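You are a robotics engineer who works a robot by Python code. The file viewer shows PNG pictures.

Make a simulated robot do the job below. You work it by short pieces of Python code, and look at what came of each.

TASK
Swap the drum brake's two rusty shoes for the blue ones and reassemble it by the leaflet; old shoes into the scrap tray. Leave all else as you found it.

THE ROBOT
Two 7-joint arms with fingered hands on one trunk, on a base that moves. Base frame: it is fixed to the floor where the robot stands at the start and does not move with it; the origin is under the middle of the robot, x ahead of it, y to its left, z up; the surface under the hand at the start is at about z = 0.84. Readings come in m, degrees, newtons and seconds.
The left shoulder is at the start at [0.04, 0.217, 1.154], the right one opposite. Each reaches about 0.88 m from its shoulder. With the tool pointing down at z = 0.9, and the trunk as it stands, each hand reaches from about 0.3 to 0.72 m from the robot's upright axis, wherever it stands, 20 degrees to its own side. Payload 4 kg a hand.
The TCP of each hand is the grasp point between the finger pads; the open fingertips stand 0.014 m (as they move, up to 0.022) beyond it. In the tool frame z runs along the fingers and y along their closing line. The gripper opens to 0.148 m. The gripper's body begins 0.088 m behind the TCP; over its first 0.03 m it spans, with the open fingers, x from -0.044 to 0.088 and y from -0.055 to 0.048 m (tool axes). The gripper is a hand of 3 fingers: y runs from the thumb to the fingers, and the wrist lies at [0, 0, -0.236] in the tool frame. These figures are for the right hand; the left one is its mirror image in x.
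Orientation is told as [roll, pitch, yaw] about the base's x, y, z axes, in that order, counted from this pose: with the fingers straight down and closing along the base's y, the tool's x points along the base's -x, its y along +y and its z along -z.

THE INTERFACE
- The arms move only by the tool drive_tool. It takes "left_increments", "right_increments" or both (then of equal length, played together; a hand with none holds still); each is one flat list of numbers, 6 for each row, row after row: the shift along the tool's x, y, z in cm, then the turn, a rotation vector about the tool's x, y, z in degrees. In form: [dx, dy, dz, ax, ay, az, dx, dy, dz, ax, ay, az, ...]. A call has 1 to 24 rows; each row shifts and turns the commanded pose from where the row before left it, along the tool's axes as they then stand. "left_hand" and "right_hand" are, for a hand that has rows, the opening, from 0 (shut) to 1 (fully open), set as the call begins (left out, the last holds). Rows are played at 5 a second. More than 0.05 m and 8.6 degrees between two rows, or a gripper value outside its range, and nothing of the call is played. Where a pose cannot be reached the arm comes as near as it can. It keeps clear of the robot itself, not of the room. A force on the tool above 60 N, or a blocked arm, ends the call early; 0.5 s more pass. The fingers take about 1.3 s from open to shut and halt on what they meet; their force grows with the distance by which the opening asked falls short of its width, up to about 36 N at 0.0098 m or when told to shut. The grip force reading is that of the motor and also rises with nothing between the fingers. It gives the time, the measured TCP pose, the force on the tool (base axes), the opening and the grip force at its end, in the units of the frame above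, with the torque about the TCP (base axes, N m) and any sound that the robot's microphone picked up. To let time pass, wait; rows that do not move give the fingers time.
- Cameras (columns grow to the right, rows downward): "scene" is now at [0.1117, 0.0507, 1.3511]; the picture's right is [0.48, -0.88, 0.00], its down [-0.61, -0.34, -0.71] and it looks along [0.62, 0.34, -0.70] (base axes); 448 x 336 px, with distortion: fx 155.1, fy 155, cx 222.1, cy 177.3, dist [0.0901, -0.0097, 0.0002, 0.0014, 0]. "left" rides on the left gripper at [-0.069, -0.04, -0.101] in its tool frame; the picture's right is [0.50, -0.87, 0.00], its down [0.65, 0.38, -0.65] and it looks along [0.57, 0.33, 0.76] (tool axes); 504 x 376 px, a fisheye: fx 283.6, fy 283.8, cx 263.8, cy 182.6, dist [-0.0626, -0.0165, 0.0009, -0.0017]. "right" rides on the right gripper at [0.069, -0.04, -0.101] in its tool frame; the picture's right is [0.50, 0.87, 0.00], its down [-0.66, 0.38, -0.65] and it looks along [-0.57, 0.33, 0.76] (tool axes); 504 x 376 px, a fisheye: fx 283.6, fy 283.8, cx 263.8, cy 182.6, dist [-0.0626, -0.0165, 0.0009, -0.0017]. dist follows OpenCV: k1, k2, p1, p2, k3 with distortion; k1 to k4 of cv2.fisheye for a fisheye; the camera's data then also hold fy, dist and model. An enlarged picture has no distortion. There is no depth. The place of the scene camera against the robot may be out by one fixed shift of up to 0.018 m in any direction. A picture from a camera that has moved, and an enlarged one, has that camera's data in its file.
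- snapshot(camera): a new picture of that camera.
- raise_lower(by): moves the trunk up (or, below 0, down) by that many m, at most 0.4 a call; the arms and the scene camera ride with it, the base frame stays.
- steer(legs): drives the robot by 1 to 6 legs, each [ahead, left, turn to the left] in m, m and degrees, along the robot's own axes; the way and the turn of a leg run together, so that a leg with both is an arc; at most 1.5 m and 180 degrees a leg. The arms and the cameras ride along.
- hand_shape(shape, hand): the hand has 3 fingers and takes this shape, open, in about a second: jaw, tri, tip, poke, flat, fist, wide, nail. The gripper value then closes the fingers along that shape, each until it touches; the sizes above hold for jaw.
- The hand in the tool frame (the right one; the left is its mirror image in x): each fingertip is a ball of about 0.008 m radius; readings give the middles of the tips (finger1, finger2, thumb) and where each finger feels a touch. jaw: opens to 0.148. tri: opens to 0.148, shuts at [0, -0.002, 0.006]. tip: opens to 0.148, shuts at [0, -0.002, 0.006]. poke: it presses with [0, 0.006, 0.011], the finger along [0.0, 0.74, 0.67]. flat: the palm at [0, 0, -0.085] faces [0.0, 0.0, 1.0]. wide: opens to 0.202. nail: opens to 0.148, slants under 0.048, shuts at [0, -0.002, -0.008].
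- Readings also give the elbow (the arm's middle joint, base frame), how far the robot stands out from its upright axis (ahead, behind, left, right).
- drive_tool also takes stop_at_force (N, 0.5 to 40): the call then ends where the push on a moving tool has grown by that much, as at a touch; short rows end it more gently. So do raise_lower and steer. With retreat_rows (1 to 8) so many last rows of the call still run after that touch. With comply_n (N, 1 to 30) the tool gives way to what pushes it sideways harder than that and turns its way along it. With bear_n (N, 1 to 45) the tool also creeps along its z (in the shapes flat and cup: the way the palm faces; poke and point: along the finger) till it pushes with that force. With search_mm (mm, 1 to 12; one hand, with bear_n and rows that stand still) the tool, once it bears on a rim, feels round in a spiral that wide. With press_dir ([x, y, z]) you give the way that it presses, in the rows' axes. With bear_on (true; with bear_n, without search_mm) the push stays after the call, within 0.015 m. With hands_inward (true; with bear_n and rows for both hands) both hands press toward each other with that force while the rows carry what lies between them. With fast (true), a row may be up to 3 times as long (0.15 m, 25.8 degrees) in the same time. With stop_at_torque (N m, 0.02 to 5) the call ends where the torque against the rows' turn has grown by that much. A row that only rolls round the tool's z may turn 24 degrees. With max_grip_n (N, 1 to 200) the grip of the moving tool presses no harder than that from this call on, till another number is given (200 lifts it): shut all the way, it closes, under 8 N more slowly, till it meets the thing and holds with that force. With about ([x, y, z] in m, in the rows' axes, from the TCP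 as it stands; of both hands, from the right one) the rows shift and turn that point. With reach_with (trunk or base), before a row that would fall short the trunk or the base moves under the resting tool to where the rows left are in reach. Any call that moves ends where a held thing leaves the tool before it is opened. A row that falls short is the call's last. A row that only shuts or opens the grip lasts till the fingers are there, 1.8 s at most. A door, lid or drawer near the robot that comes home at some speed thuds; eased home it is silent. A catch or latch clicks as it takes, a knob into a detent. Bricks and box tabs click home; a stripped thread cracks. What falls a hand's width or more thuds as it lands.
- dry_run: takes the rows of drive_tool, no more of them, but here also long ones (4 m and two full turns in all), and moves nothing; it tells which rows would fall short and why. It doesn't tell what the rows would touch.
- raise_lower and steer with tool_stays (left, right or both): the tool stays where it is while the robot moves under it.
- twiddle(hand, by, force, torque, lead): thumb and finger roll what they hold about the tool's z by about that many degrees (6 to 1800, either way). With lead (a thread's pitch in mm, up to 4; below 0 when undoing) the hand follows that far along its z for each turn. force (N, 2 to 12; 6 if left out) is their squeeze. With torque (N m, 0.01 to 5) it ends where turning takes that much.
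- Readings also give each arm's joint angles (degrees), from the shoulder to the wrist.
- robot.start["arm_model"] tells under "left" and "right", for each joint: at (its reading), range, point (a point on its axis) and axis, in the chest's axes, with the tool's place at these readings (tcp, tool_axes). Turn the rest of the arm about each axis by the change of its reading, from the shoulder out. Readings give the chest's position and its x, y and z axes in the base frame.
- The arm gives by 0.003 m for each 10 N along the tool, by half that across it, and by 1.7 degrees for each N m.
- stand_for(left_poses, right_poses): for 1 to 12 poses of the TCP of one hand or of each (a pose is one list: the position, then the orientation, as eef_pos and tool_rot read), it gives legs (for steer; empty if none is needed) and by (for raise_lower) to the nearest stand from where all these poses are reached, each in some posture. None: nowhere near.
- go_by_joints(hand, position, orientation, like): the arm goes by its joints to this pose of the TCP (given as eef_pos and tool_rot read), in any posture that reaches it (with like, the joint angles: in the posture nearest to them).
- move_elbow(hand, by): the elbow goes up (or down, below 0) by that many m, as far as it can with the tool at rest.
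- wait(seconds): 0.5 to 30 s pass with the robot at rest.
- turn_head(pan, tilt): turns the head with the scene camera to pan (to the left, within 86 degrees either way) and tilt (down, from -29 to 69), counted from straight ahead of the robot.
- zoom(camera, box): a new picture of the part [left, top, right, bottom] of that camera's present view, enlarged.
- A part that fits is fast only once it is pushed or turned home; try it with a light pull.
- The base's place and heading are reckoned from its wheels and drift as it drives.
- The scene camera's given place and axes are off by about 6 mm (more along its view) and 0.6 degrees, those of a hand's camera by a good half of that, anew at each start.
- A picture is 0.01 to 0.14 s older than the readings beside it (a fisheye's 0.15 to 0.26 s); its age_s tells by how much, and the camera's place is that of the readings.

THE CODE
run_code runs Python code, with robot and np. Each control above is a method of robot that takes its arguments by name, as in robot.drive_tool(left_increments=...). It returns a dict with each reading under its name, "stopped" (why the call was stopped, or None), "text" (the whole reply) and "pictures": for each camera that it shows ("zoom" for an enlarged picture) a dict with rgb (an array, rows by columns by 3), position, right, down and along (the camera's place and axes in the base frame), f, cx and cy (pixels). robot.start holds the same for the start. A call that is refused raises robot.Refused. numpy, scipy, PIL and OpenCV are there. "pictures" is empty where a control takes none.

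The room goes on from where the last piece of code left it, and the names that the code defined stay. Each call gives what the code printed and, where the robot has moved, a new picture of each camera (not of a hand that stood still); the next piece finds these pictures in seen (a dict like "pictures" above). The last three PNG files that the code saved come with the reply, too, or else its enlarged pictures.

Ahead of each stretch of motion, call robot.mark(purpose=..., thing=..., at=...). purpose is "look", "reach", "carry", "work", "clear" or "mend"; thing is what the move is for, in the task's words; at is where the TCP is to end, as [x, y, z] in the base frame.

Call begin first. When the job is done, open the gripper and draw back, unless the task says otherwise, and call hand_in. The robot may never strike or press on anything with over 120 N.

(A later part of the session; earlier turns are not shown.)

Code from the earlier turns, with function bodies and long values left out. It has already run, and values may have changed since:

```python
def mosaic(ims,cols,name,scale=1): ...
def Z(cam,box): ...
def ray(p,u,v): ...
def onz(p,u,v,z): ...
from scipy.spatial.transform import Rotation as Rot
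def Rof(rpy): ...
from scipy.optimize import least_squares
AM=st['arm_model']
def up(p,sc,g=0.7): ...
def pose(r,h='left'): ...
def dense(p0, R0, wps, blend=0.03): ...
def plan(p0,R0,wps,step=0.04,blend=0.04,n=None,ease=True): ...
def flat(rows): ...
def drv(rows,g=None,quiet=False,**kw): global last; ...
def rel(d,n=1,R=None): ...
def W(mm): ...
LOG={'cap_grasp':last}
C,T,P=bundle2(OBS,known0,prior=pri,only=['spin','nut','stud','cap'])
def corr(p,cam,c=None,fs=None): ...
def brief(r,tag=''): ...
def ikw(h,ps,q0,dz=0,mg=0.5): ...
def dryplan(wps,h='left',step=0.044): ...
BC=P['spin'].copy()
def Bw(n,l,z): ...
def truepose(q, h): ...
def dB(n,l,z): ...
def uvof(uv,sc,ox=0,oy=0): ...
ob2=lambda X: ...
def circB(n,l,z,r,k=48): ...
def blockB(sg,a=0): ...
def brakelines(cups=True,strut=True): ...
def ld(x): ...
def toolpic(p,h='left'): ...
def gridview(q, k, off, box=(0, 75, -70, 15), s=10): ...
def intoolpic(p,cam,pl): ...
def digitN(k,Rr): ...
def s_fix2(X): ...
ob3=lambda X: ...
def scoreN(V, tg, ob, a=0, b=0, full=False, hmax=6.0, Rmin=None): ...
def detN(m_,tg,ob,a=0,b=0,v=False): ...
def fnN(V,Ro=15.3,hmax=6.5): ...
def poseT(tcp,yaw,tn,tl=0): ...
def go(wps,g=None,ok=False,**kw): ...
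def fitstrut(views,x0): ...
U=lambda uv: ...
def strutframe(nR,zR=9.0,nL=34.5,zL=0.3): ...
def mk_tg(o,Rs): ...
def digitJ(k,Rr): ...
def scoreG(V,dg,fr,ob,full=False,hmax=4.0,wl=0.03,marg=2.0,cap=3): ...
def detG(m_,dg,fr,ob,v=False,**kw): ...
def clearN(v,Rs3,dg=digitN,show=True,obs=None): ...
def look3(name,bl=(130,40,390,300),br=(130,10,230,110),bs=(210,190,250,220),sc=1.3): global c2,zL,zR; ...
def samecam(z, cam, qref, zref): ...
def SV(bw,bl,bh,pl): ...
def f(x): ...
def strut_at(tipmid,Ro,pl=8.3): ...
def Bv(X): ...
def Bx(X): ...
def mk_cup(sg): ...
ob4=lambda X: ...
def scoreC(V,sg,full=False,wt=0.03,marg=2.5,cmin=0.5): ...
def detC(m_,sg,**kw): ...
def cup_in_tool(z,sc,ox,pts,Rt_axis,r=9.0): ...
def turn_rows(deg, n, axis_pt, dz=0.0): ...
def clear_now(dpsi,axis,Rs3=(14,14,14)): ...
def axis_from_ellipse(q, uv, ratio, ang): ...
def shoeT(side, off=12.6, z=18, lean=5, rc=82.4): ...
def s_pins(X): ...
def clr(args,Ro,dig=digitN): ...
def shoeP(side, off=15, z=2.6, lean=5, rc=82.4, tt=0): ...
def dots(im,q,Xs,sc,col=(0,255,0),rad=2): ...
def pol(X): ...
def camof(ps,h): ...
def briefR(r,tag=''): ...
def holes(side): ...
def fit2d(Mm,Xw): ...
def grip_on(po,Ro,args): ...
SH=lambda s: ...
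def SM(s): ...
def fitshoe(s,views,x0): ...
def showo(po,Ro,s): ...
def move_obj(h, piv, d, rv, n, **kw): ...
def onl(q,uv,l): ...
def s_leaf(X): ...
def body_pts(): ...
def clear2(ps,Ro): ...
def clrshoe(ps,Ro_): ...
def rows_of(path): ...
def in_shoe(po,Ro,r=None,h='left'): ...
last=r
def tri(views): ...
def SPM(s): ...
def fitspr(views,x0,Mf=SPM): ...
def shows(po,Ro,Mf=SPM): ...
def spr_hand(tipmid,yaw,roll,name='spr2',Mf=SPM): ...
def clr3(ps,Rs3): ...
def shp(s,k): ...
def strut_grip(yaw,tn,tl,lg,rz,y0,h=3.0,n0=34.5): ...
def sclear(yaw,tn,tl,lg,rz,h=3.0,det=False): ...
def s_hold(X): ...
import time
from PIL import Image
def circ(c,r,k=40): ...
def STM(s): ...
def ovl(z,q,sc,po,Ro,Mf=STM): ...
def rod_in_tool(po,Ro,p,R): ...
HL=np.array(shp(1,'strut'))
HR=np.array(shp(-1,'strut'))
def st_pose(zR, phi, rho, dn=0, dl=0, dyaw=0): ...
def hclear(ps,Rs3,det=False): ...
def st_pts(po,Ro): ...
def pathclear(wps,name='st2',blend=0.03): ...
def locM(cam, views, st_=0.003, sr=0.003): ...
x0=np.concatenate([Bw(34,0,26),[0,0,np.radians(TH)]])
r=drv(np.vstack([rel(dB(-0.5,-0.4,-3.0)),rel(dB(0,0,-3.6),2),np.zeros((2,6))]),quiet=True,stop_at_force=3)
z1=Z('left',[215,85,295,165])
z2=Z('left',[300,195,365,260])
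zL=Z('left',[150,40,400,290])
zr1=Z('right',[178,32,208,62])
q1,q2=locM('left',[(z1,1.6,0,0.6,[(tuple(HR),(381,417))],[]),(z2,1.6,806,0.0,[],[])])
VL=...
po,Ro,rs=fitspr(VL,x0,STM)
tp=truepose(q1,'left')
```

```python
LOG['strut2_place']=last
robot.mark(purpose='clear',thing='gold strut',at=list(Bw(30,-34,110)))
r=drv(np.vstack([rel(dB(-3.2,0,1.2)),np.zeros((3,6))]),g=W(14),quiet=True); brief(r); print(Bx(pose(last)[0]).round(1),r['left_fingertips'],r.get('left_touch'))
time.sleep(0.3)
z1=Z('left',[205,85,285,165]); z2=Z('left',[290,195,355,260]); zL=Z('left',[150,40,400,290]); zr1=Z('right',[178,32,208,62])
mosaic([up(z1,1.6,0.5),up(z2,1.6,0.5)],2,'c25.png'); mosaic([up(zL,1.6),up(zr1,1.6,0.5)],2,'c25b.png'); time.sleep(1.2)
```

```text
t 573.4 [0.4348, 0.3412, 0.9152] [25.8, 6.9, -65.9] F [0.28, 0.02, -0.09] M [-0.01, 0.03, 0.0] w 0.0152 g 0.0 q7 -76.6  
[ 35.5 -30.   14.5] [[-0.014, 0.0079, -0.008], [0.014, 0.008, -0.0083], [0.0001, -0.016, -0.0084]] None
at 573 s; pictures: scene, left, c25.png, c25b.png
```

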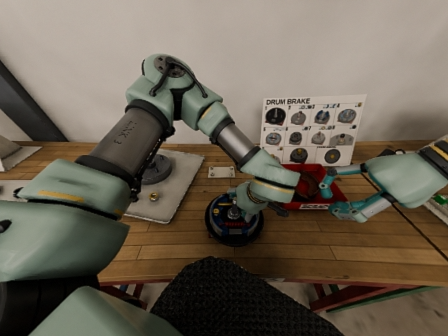

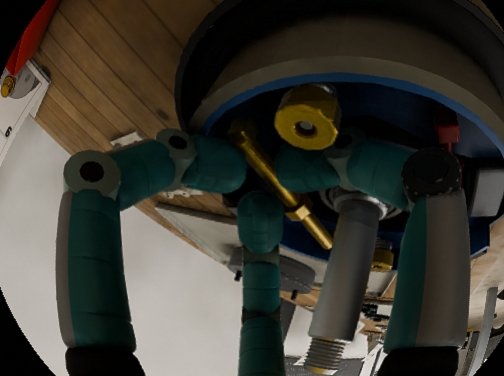

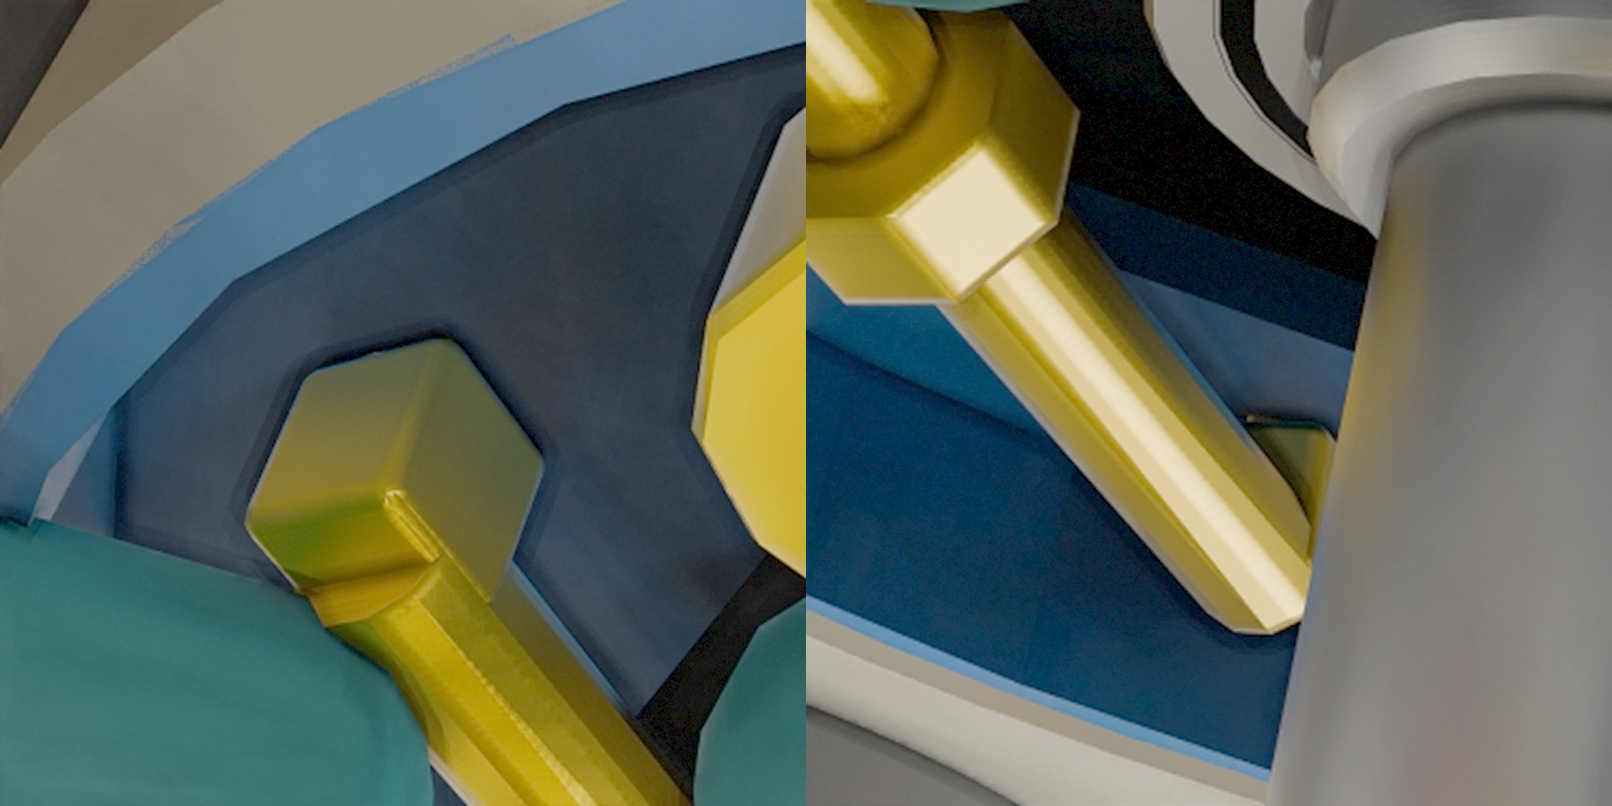

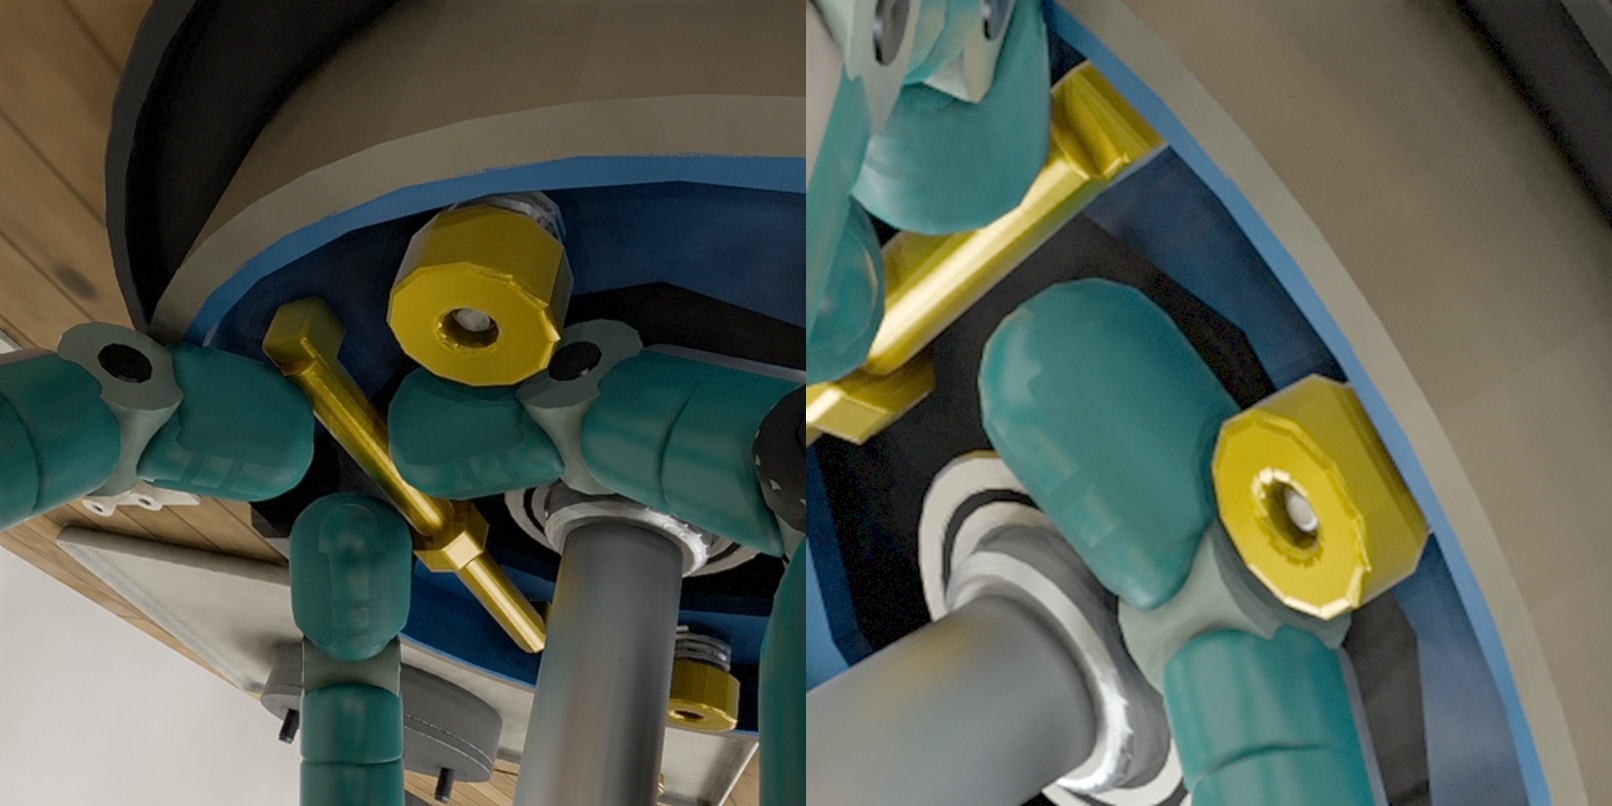

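```python
for k in ['drum_grasp','drum_place','drum_release','bearing_grasp','bearing_place','washer_grasp','nut_pre','nut_place','cap_grasp','cap_place']:
    r=LOG[k]; print(k,r['t'],r['left_eef_pos'],r['left_tool_rot'],r['left_shape'],'w',r['left_width'],'g',r['left_gripper_force'],'F',r['left_ft_force'],'M',r['left_moment'],'\n    tips',r['left_fingertips'],r.get('left_touch'),'\n    q',r['left_joint angles'],r['robot x, y, heading'],r['chest position'])
print(last['left_joint angles'],last['robot x, y, heading'],last['chest position'])
for k in ['stud0','stud1','stud2','stud3','spin']: print(k,P[k],Bx(P[k]).round(1))
```

```text
drum_grasp 176.5 [0.3925, 0.3575, 0.95] [-0.2, 0.0, 140.9] jaw w 0.0439 g 36.1 F [1.1, 1.2, -0.5] M [0.03, -0.01, 0.0] 
    tips [[-0.0264, 0.0165, 0.0051], [0.025, 0.0149, 0.0053], [0.0003, -0.028, 0.0049]] [[-0.0217, 0.0125, 0.0052], [0.0206, 0.013, 0.0053], [0.0002, -0.0235, 0.0047]] 
    q [-61.6, 146.5, 61.1, 126.9, -100.2, 79.0, 121.3] [-0.0082, 0.2657, -7.9] [-0.0057, 0.2674, 1.1528]
drum_place 189.1 [0.5188, 0.7938, 0.8988] [-0.2, 0.2, 141.3] jaw w 0.0446 g 35.6 F [2.9, 2.4, -11.2] M [0.0, 0.06, 0.0] 
    tips [[-0.0264, 0.0168, 0.0051], [0.0249, 0.0141, 0.0051], [0.0003, -0.028, 0.0049]] [[-0.0226, 0.0127, 0.0054], [0.0205, 0.0121, 0.005], [0.0005, -0.0237, 0.0048]] 
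    q [-53.7, 113.2, 30.3, 74.5, -92.7, 82.1, 32.4] [-0.0082, 0.2657, -7.9] [-0.005, 0.2711, 1.1511]
drum_release 192.6 [0.5166, 0.7918, 0.9016] [-0.2, 0.3, 141.2] jaw w 0.068 g 0.0 F [0.0, 0.6, 1.2] M [-0.01, 0.0, 0.01] 
    tips [[-0.0367, 0.0206, 0.0057], [0.0361, 0.0218, 0.0053], [0.0002, -0.041, 0.0062]] None 
    q [-53.4, 113.3, 30.0, 74.5, -92.5, 82.3, 32.3] [-0.0082, 0.2657, -7.9] [-0.0059, 0.2693, 1.1517]
bearing_grasp 158.2 [0.3907, 0.3555, 0.9616] [-0.1, -0.1, 150.0] nail w 0.0313 g 8.8 F [0.2, -1.0, 0.9] M [-0.01, 0.04, -0.02] 
    tips [[-0.0189, 0.0105, -0.0092], [0.0179, 0.0102, -0.0089], [0.0, -0.0254, -0.01]] [[-0.0152, 0.0076, -0.0058], [0.0133, 0.008, -0.0062], [0.0005, -0.0192, -0.0055]] 
    q [-59.0, 147.0, 60.2, 126.4, -97.2, 78.1, 129.3] [-0.0082, 0.2657, -7.9] [-0.0062, 0.2667, 1.1516]
bearing_place 165.7 [0.3847, 0.6828, 0.8553] [0.0, 0.3, 120.1] nail w 0.0295 g 11.8 F [0.1, -1.1, -0.4] M [0.0, 0.03, -0.01] 
    tips [[-0.018, 0.0109, -0.0087], [0.0182, 0.0111, -0.0079], [0.0, -0.0244, -0.0088]] [[-0.015, 0.0075, -0.0022], [0.0149, 0.0061, -0.0009], [0.0014, -0.0187, -0.0023]] 
    q [-39.7, 94.1, 25.2, 118.8, -120.7, 89.7, 43.1] [-0.0082, 0.2657, -7.9] [-0.0056, 0.2682, 1.1517]
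washer_grasp 151.3 [0.3907, 0.3551, 0.966] [-0.1, -0.1, 150.0] nail w 0.0296 g 5.0 F [-0.6, -0.6, 0.1] M [-0.01, 0.0, -0.03] 
    tips [[-0.0194, 0.0109, -0.0087], [0.0177, 0.0101, -0.0093], [0.0004, -0.0242, -0.0077]] [[-0.0145, 0.0079, -0.0043], [0.0134, 0.0076, -0.0039], [0.0001, -0.0179, -0.003]] 
    q [-59.2, 146.6, 61.3, 126.3, -97.3, 79.5, 128.7] [-0.0082, 0.2657, -7.9] [-0.0061, 0.2667, 1.1516]
nut_pre 28.1 [0.3913, 0.3559, 0.9717] [-0.4, 0.3, 20.1] nail w 0.0373 g 0.0 F [0.1, -0.8, -0.6] M [0.01, 0.0, -0.01] 
    tips [[-0.0231, 0.0138, -0.0083], [0.0229, 0.0133, -0.0089], [-0.0002, -0.0248, -0.0079]] None 
    q [-61.5, 144.6, 65.5, 126.3, -99.2, 83.8, -2.7] [-0.0082, 0.2657, -7.9] [-0.0055, 0.268, 1.1527]
nut_place 140.2 [0.3557, 0.7488, 0.8422] [0.0, 0.0, 120.2] nail w 0.0208 g 7.7 F [0.1, 0.2, -0.4] M [0.0, 0.0, 0.0] 
    tips [[-0.0148, 0.0087, -0.0089], [0.0138, 0.0068, -0.0091], [-0.0008, -0.019, -0.0089]] [[-0.0105, 0.0064, -0.0084], [0.0101, 0.0038, -0.0087], [0.0005, -0.014, -0.009]] 
    q [-32.1, 74.4, 31.4, 114.2, -140.7, 114.9, 15.6] [-0.0082, 0.2657, -7.9] [-0.0067, 0.2683, 1.1518]
cap_grasp 10.3 [0.3923, 0.359, 0.9822] [0.2, -0.1, 10.2] jaw w 0.0425 g 25.4 F [0.7, 0.0, 0.4] M [-0.03, -0.01, -0.02] 
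    tips [[-0.0208, 0.0116, 0.0055], [0.0231, 0.0138, 0.0049], [-0.001, -0.0298, 0.0046]] [[-0.0171, 0.0103, 0.0047], [0.0189, 0.0106, 0.0053], [-0.0004, -0.0248, 0.0053]] 
    q [-55.3, 146.6, 59.3, 126.0, -93.7, 78.5, -13.2] [-0.0082, 0.2657, -7.9] [-0.006, 0.2675, 1.1541]
cap_place 17.6 [0.3473, 0.8299, 0.8743] [-0.2, 0.2, 9.9] jaw w 0.0423 g 24.8 F [-0.3, -0.2, 0.3] M [-0.02, 0.0, 0.01] 
    tips [[-0.0203, 0.012, 0.0047], [0.0225, 0.0134, 0.005], [-0.001, -0.0298, 0.0046]] [[-0.0174, 0.0107, 0.0051], [0.0188, 0.0101, 0.0051], [0.0001, -0.0255, 0.0048]] 
    q [-41.5, 72.9, 49.2, 102.4, -143.2, 122.5, -115.2] [-0.0082, 0.2657, -7.9] [-0.0065, 0.269, 1.1507]
[107.4, 19.1, -115.5, 126.8, -135.2, 106.9, -76.6] [-0.0119, 0.267, -8.0] [-0.0041, 0.2672, 1.151]
stud0 [0.3365 0.3813 0.9557] [-42.1  42.5  54.9]
stud1 [0.3665 0.3021 0.9556] [-42.2 -42.2  54.9]
stud2 [0.416  0.4111 0.9557] [42.8 42.  55. ]
stud3 [0.4456 0.3319 0.9558] [ 42.3 -42.5  55. ]
spin [0.3909 0.3566 0.9851] [ 0.   0.  84.4]
at 573 s; pictures: none, as the robot has not moved
```

```python
p,R=pose(last)
print(np.array(AM['left']['range']).tolist())
Rd=Rof([0,0,-69]); hovD=np.array([0.5175,0.793,0.985])
wps=[(p+dB(0,0,108),R),(Bw(90,120,150),Rof([10,3,-68])),(hovD,Rd)]
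t,X,sl=dense(p,R,wps,0.02)
print([ (Bx(X[i]).round(0).tolist(),min(a[0] for a in hclear((X[i],sl(t[i]).as_matrix()),(16,16,16))[0])) for i in range(0,260,16)])
rows=plan(p,R,wps,0.042,0.02); print(len(rows)); print(robot.dry_run(left_increments=flat(rows))['text'])
```

```text
[[-66.0, 170.0], [-23.0, 147.0], [-147.0, 147.0], [2.0, 144.0], [-164.0, 164.0], [-164.0, 164.0], [-172.0, 172.0]]
[([35.0, -30.0, 14.0], -0.1), ([35.0, -30.0, 30.0], 8.6), ([35.0, -30.0, 46.0], 12.8), ([35.0, -30.0, 61.0], 12.8), ([35.0, -30.0, 77.0], 13.5), ([35.0, -30.0, 92.0], 15.5), ([36.0, -30.0, 107.0], 22.4), ([37.0, -25.0, 119.0], 28.3), ([41.0, -15.0, 125.0], 31.4), ([46.0, -1.0, 128.0], 34.0), ([51.0, 14.0, 130.0], 38.6), ([57.0, 28.0, 133.0], 46.8), ([62.0, 43.0, 136.0], 57.7), ([67.0, 57.0, 138.0], 70.2), ([72.0, 71.0, 141.0], 83.8), ([78.0, 86.0, 144.0], 98.0), ([83.0, 100.0, 146.0], 112.7)]
16
left hand would fall short: row 14, 15, 16 (row 14: joint 3, 7 at its end (1 is at the shoulder); short by 0.01 m and 1.0 degrees; another posture of the arm reaches the last pose; with reach_with the robot looks for a place from which the rows are in reach)
left fingertips at the last pose, as now bent (base frame): [[0.529, 0.783, 0.993], [0.519, 0.809, 0.993], [0.502, 0.787, 0.993]]
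at 573 s; pictures: scene
```

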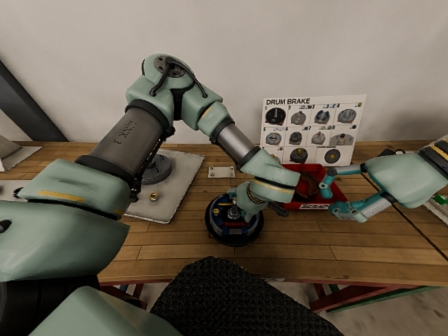

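```python
for yw in (-39,-9,21):
    Rd=Rof([0,0,yw])
    wps=[(p+dB(0,0,108),R),(Bw(90,120,150),Rof([10,3,-66+(yw+66)*0.3])),(hovD,Rd),(np.array([0.5175,0.793,0.899]),Rd)]
    rows=plan(p,R,wps,0.044,0.02); print(yw,len(rows),robot.dry_run(left_increments=flat(rows))['text'][:300])
    print('   ',ikw('left',(hovD,Rd),[120,60,-140,70,-95,85,yw-105]),ikw('left',wps[-1],[120,60,-140,70,-95,85,yw-105]))
for nm,pt in (('bearing',[0.387,0.684,0.8553]),('nut',[0.356,0.749,0.842]),('cap',[0.347,0.828,0.8743])):
    print(nm,ikw('left',(np.array(pt),Rof([0,0,20])),[130,60,-140,115,-120,90,-60]))
```

```text
-39 17 every row is in reach
left fingertips at the last pose, as now bent (base frame): [[0.533, 0.791, 0.907], [0.511, 0.808, 0.907], [0.507, 0.781, 0.907]]
    (array([ 127.,   70., -132.,   71., -110.,  106., -157.]), 0.0) (array([ 115.,   71., -132.,   73., -103.,   90., -150.]), 0.0)
-9 17 every row is in reach
left fingertips at the last pose, as now bent (base frame): [[0.532, 0.799, 0.907], [0.505, 0.803, 0.907], [0.515, 0.778, 0.907]]
    (array([ 127.,   70., -132.,   71., -110.,  106., -127.]), 0.0) (array([ 115.,   71., -132.,   73., -103.,   90., -120.]), 0.0)
21 17 every row is in reach
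left fingertips at the last pose, as now bent (base frame): [[0.528, 0.806, 0.907], [0.501, 0.796, 0.907], [0.523, 0.778, 0.907]]
    (array([ 127.,   70., -132.,   71., -110.,  106.,  -97.]), 0.0) (array([ 115.,   71., -132.,   73., -103.,   90.,  -90.]), 0.0)
bearing (array([ 118.,   87., -132.,  118., -123.,   92.,  -59.]), 0.0)
nut (array([ 121.,   99., -132.,  114., -129.,   99.,  -75.]), 0.0)
cap (array([ 117.,  103., -118.,  102., -131.,  109.,  -96.]), 0.0)
at 573 s; pictures: scene
```

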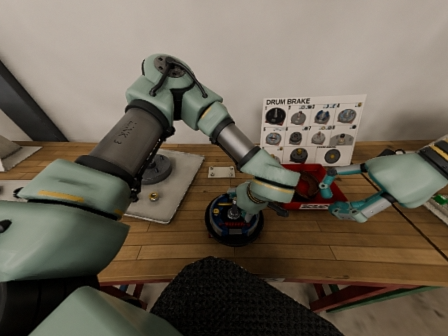

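```python
p,R=pose(last); Rd=Rof([0,0,-9]); hovD=np.array([0.5175,0.793,0.970])
robot.mark(purpose='clear',thing='gold strut',at=list(p+dB(0,0,20)))
r=go([(p+dB(0,0,20),R)],n=2,stop_at_force=6)
robot.mark(purpose='reach',thing='drum',at=[0.5175,0.793,0.899])
wps=[(p+dB(0,0,108),R),(Bw(90,120,150),Rof([10,3,-50])),(hovD,Rd)]
r=go(wps,step=0.044,blend=0.02)
last=robot.hand_shape(shape='jaw',hand='left'); brief(last); print(last['left_joint angles'])
time.sleep(0.3)
zR=Z('right',[130,0,270,120]); zS=Z('scene',[195,175,275,255]); zL=Z('left',[120,0,420,300])
Image.fromarray(up(zR,2,0.55)).save('c26_R.png'); Image.fromarray(up(zS,2,0.55)).save('c26_S.png'); Image.fromarray(up(zL,2)).save('c26_L.png'); time.sleep(1.0)
```

```text
rows 2 err mm [-0.4  0.3  0.5] deg [-0.09 -0.04  0.1 ]
 t 574.7 [0.4344, 0.3415, 0.9357] [25.8, 6.8, -65.8] F [0.6, -0.1, 0.3] M [-0.03, -0.01, 0.03] w 0.0153 g 0.1 q7 -78.3  
  rows 15 err mm [0.4 0.6 1.1] deg [-0.13 -0.18 -0.2 ]
 t 578.9 [0.5179, 0.7936, 0.9711] [-0.1, -0.2, -9.2] F [-0.2, 0.0, -0.6] M [0.02, 0.04, -0.01] w 0.0153 g 0.1 q7 -127.3  
 t 579.8 [0.518, 0.7934, 0.9711] [-0.1, -0.2, -9.2] F [0.2, -0.4, 1.0] M [-0.01, -0.01, 0.05] w 0.1438 g 0.2 q7 -127.3  
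[119.0, 72.1, -120.6, 73.2, -115.9, 108.7, -127.3]
at 580 s; pictures: scene, left, c26_R.png, c26_S.png, c26_L.png
```

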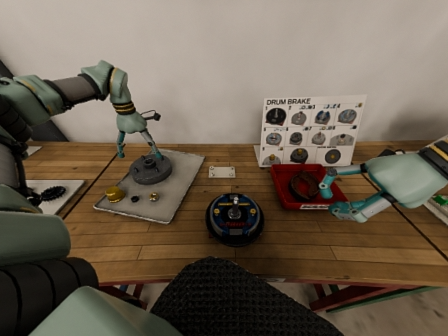

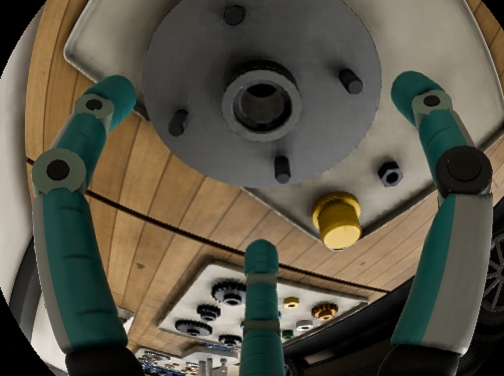

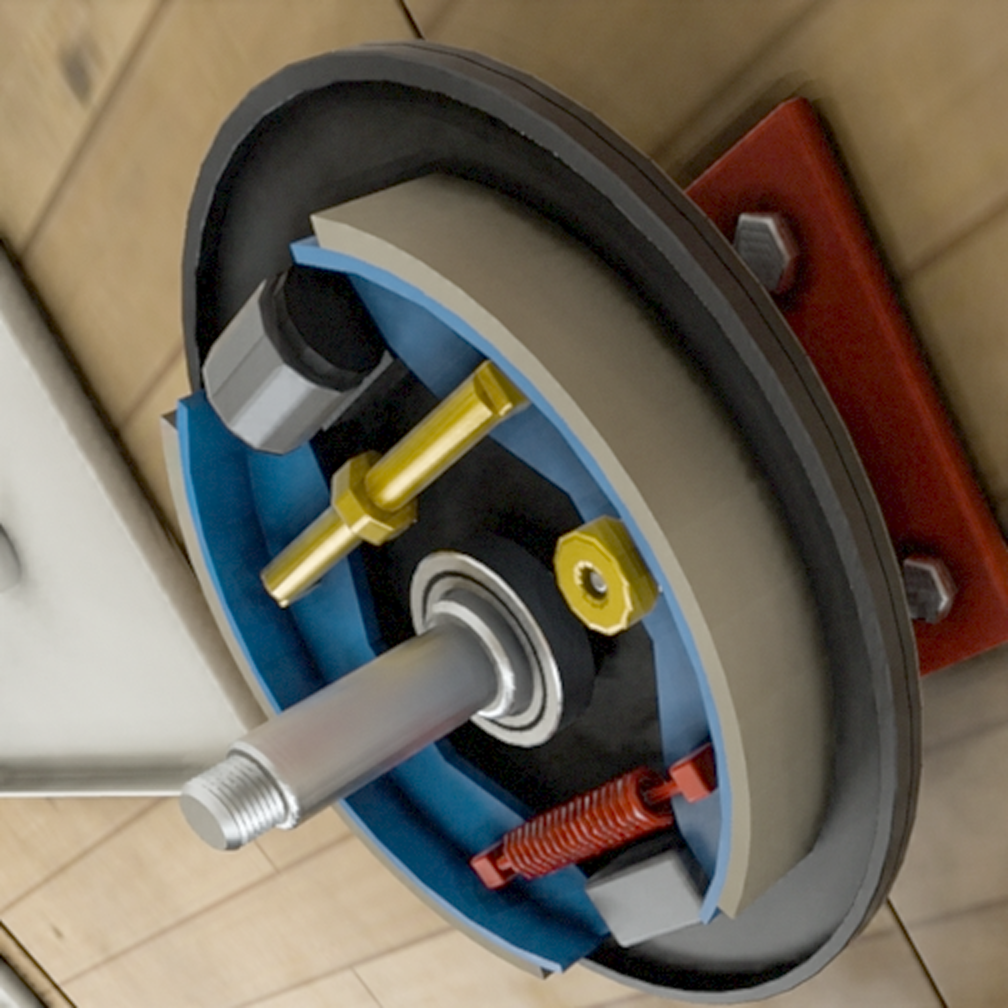

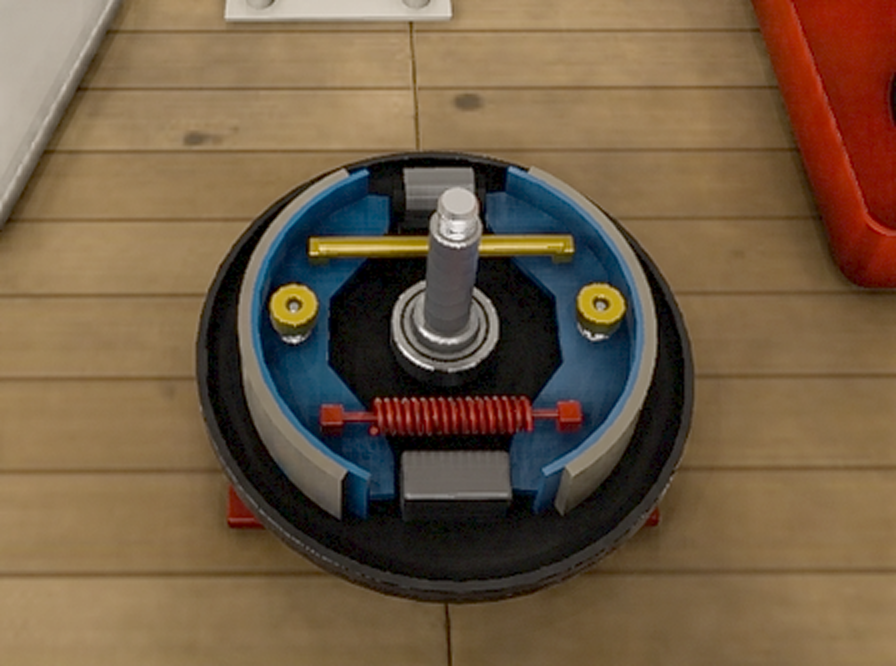

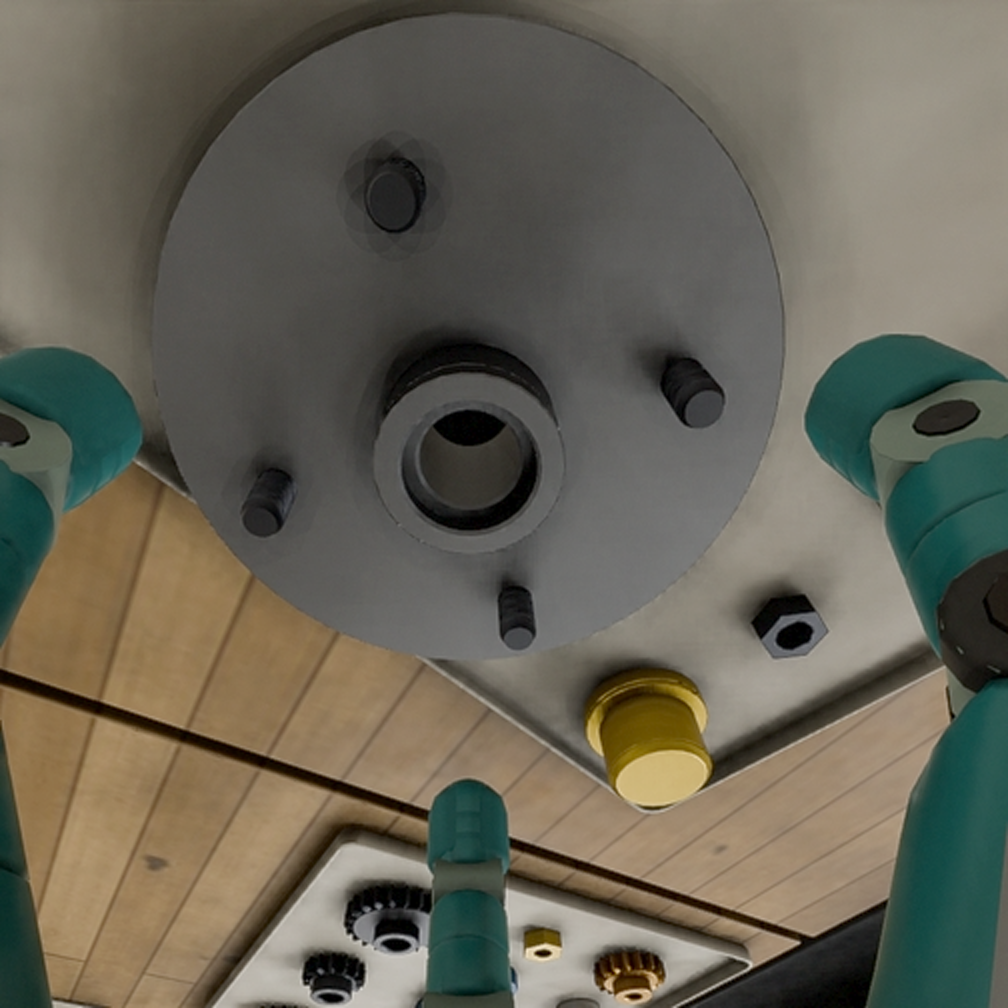

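```python
qL=corr(zL,'left')
def fitcirc(q,sc,sets,x0,ox=0,free_r=False):
    # sets: [(r mm,dz mm,[uv..])] on level circles round one axis; x: centre x,y,z
    def f(x):
        out=[]
        for r_,dz,L in sets:
            for uv in L:
                X=onz(q,*uvof(uv,sc,ox),x[2]+dz/1000); out.append(np.hypot(*(X[:2]-x[:2]))*1000-r_)
        return out
    s=least_squares(f,x0,x_scale=1e-3); return s.x,np.round(s.fun,1)
print(fitcirc(qL,2,[(25,0,[(374,460),(565,462),(470,371),(470,553),(402,396),(538,398),(402,527),(537,527)]),(60,-1.4,[(392,200),(703,408),(262,520),(518,636)])],[0.5175,0.793,0.906]))
for zz in (0.9045,):
    S=np.array([onz(qL,*uvof(uv,2),zz) for uv in [(392,200),(703,408),(262,520),(518,636)]]); c=S.mean(0); print(c,np.hypot(*(S-c)[:,:2].T)*1000,np.degrees(np.arctan2((S-c)[:,1],(S-c)[:,0])))
print([onz(qL,*uvof(uv,2),0.906).round(4) for uv in [(402,465),(538,465),(470,400),(470,529)]])
zF=Z('scene',[255,92,370,170]); Image.fromarray(up(zF,3,0.8)).save('c27.png'); time.sleep(0.8)
```

```text
(array([0.5178, 0.7934, 0.9046]), array([-0.2, -0.1, -0.1,  0.4,  0.1, -0. ,  0.3,  0.3,  0.3,  0. , -0.2, -0.5]))
[0.5185 0.7929 0.9045] [59.6182 59.5077 59.337  59.2899] [ -24.1853 -114.4485   65.8679  155.6503]
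[array([0.5304, 0.8056, 0.906 ]), array([0.5081, 0.7785, 0.906 ]), array([0.5321, 0.7815, 0.906 ]), array([0.5048, 0.804 , 0.906 ])]
at 580 s; pictures: c27.png
```

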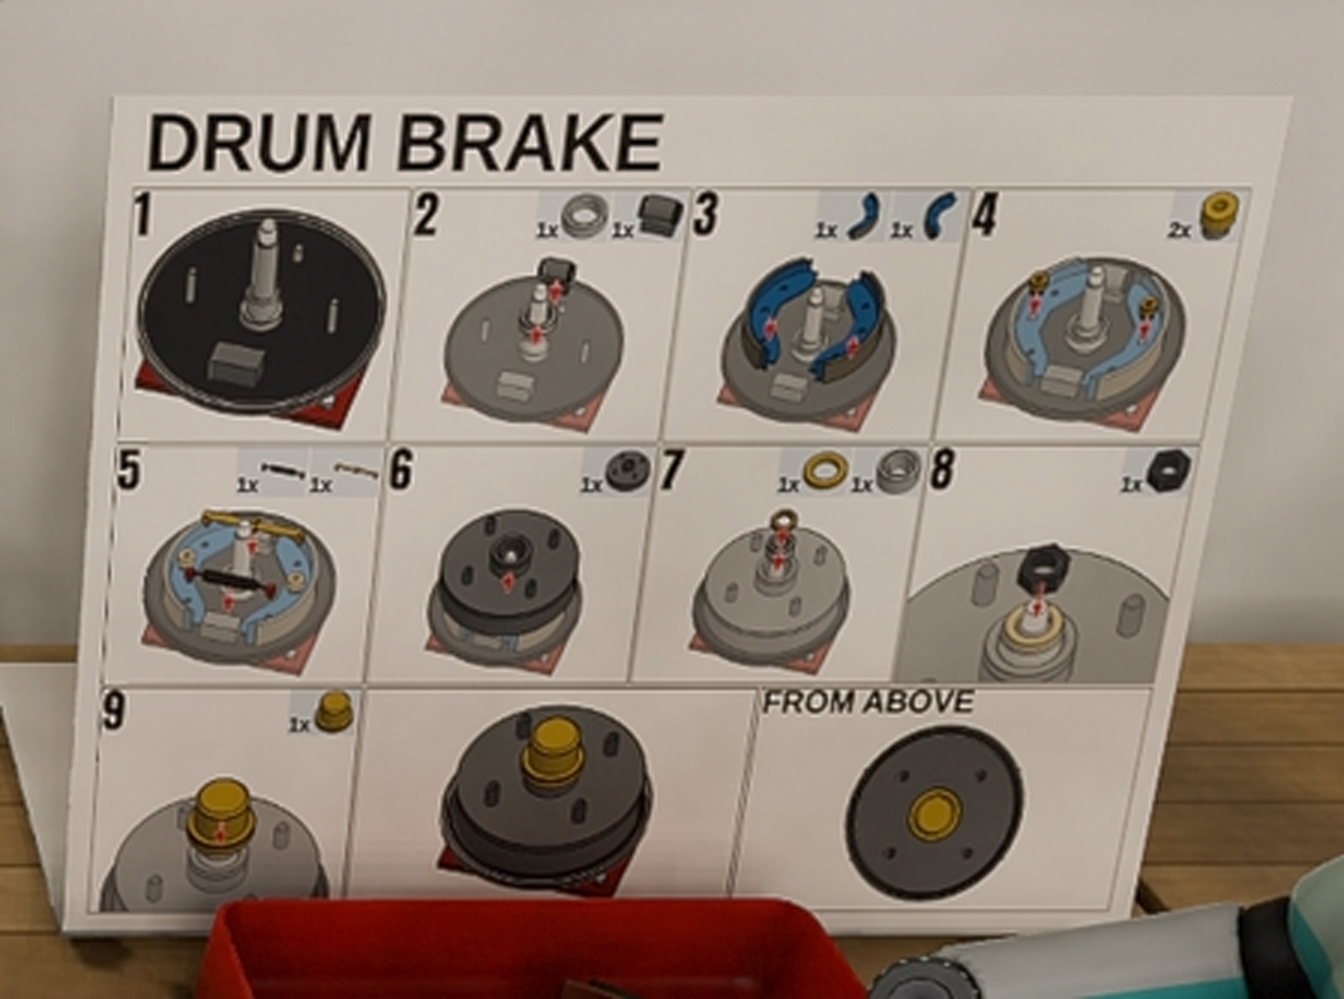

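```python
pg=np.array([0.518,0.7933,0.8980]); Rd=Rof([0,0,-9.3])
r=go([(pg+[0,0,0.012],Rd)],g=W(66),step=0.025,max_grip_n=200)
r=go([(pg,Rd)],n=2,stop_at_force=6,ok=True)
r=drv(np.zeros((2,6)),g=0,quiet=True); brief(r); print(r['left_fingertips'],r.get('left_touch'))
time.sleep(0.3)
zL=Z('left',[120,0,420,300]); Image.fromarray(up(zL,2)).save('c28_L.png'); time.sleep(1.0)
```

```text
rows 3 err mm [-0.3 -1.8 -0.4] deg [-0.2   0.03  0.1 ]
 t 581.0 [0.5177, 0.7915, 0.9096] [-0.2, 0.0, -9.2] F [0.8, -0.3, 0.4] M [0.0, -0.01, -0.03] w 0.0907 g 0.1 q7 -121.9  
  rows 2 err mm [0.8 0.4 0.8] deg [0.33 0.15 0.1 ]
 t 582.5 [0.5188, 0.7937, 0.8988] [0.3, 0.2, -9.2] F [0.3, 0.0, 0.0] M [-0.03, 0.01, 0.02] w 0.0663 g 0.0 q7 -121.4  
 t 584.1 [0.5186, 0.7953, 0.8971] [0.4, 0.4, -9.2] F [0.12, -0.57, -0.04] M [0.01, -0.01, 0.08] w 0.045 g 36.3 q7 -121.3  
[[-0.0237, 0.0149, 0.0051], [0.0252, 0.0154, 0.0048], [0.0, -0.0296, 0.0055]] [[-0.02, 0.012, 0.0051], [0.0215, 0.0133, 0.0044], [-0.0001, -0.0253, 0.0043]]
at 584 s; pictures: scene, left, c28_L.png
```

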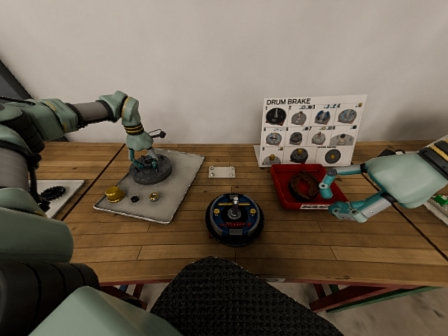

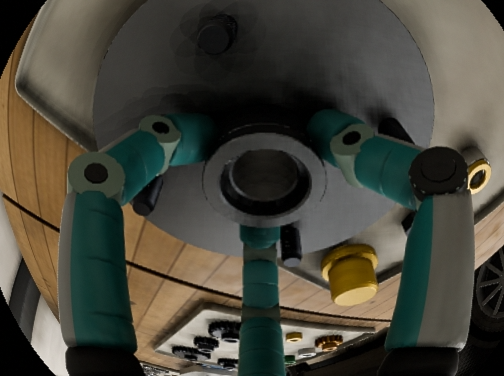

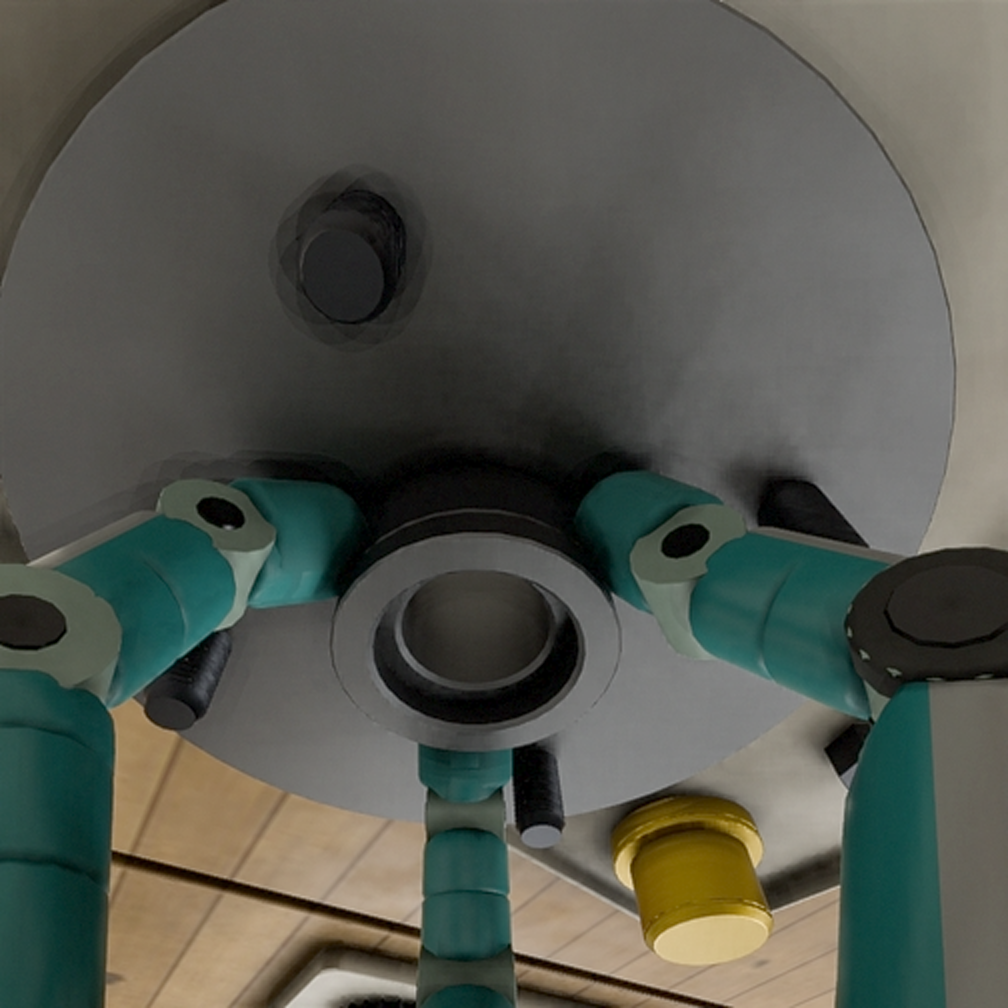

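```python
LOG['drum2_grasp']=last; zG=zL
robot.mark(purpose='carry',thing='drum',at=[BC[0],BC[1],0.950])
r=drv(np.vstack([rel([0,0,0.006]),rel([0,0,0.030],3),np.zeros((2,6))]),quiet=True); brief(r); print(r['left_fingertips'],r.get('left_touch'))
time.sleep(0.3)
zL=Z('left',[120,0,420,300]); Image.fromarray(up(zL,2)).save('c29_L.png'); time.sleep(1.0)
```

```text
t 585.8 [0.5197, 0.7963, 0.9336] [0.4, 0.4, -9.2] F [-0.27, 0.19, -22.96] M [0.01, 0.01, -0.01] w 0.0447 g 36.1 q7 -124.0  
[[-0.023, 0.0139, 0.0051], [0.0251, 0.0152, 0.0063], [0.0, -0.0296, 0.0055]] [[-0.0202, 0.0124, 0.0043], [0.0211, 0.013, 0.0068], [-0.0001, -0.0265, 0.005]]
at 586 s; pictures: scene, left, c29_L.png
```

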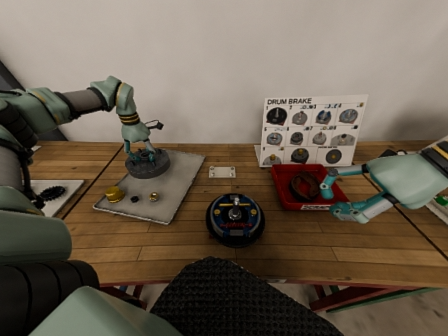

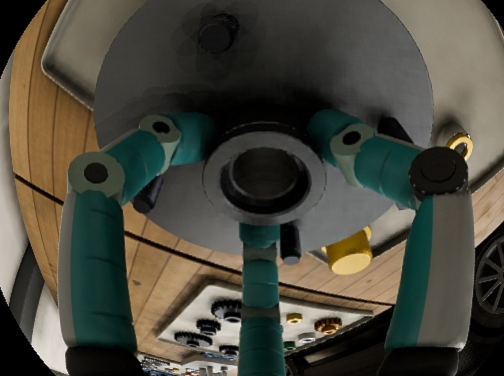

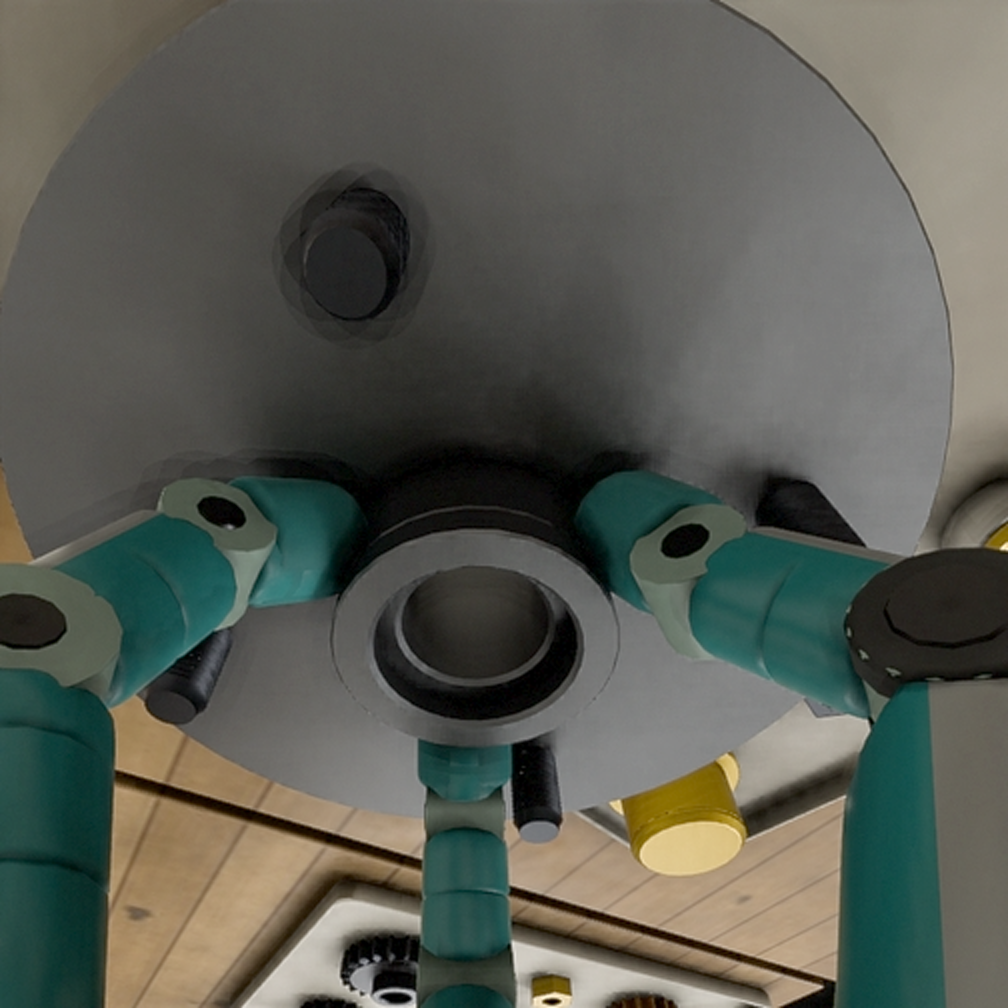

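```python
def fitaxis(q,sc,sets,x0,ox=0,tilt_sig=0.02):
    # x: centre (3) and tilt (2) of circles round one axis
    def f(x):
        Rm=Rot.from_rotvec([x[3],x[4],0]).as_matrix(); out=[]
        for r_,dz,L in sets:
            for uv in L:
                o,d=ray(q,*uvof(uv,sc,ox)); o=Rm.T@(o-x[:3]); d=Rm.T@d; X=o+d*(dz/1000-o[2])/d[2]; out.append(np.hypot(*X[:2])*1000-r_)
        return np.concatenate([out,x[3:]/tilt_sig*0.2])
    s=least_squares(f,np.concatenate([x0,[0,0]]),x_scale=1e-3); return s.x[:3],np.degrees(s.x[3:]).round(2),np.round(s.fun[:-2],1)
for tag,z,r_,S in (('grasp',zG,LOG['drum2_grasp'],[(25,0,[(329,652),(622,638),(475,532),(476,751)]),(59.5,-1,[(342,275),(170,714),(542,836)]),(87.5,-23.5,[(955,370),(230,0),(723,0),(0,298),(400,820),(700,765),(250,779)])]),
              ('lifted',zL,last,[(25,0,[(331,650),(620,635),(475,529),(476,746)]),(59.5,-1,[(345,272),(172,708),(540,830)]),(87.5,-23.5,[(953,370),(228,0),(717,0),(0,305),(400,815),(700,758),(250,775)])])):
    q=corr(z,'left'); p,R=pose(r_); c,tl_,rs=fitaxis(q,2,S,p+[0,0,0.007]); print(tag,c.round(4),((c-p)*1000).round(1),tl_,rs)
dC=c-p
Rd=Rof([0,0,-9.2]); hov=np.array([BC[0]-dC[0],BC[1]-dC[1],1.056])
wps=[(np.array([0.505,0.75,1.01]),Rd),(np.array([0.45,0.56,1.056]),Rd),(hov,Rd)]
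print(dryplan(wps+[(hov-[0,0,0.108],Rd)]))
```

```text
grasp [0.5173 0.7931 0.9047] [-1.3 -2.2  7.6] [ 0.52 -0.91] [ 0.5  0.1  0.   0.6  1.3  0.   1.   0.3 -0.4  0.  -1.  -0.3 -1.2 -0.1]
lifted [0.5175 0.7938 0.9388] [-2.2 -2.5  5.2] [ 0.63 -1.43] [ 0.5 -0.2 -0.1  0.7  1.4 -0.2  0.9  0.7 -0.3 -0.2 -1.1 -0.3 -1.2  0.2]
('every row is in reach', 16)
at 586 s; pictures: scene
```

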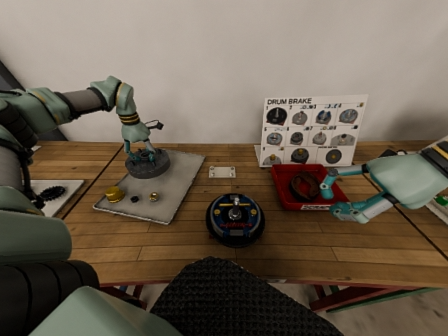

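```python
Rd=Rof([0.3,0.6,-9.2]); hov=np.array([BC[0]+0.0012,BC[1]+0.0018,1.056])
wps=[(np.array([0.505,0.75,1.01]),Rd),(np.array([0.45,0.56,1.056]),Rd),(hov,Rd)]
r=go(wps,step=0.030,blend=0.06,tail=2); print(r['left_fingertips'])
time.sleep(0.3)
zL=Z('left',[120,0,420,300]); zR=Z('right',[60,0,280,160]); zS=Z('scene',[180,140,290,255])
Image.fromarray(up(zL,2)).save('c30_L.png'); Image.fromarray(up(zR,2,0.55)).save('c30_R.png'); Image.fromarray(up(zS,2,0.55)).save('c30_S.png'); time.sleep(1.0)
```

```text
rows 21 err mm [-2.5 -1.2  1.5] deg [-0.06 -0.39 -0.1 ]
 t 591.6 [0.3896, 0.3572, 1.0575] [0.3, 0.2, -9.3] F [-0.03, -0.19, -23.66] M [0.04, -0.02, -0.03] w 0.0445 g 36.1 q7 -43.2  
[[-0.023, 0.015, 0.0048], [0.0251, 0.0152, 0.0063], [0.0, -0.0296, 0.0055]]
at 592 s; pictures: scene, left, c30_L.png, c30_R.png, c30_S.png
```

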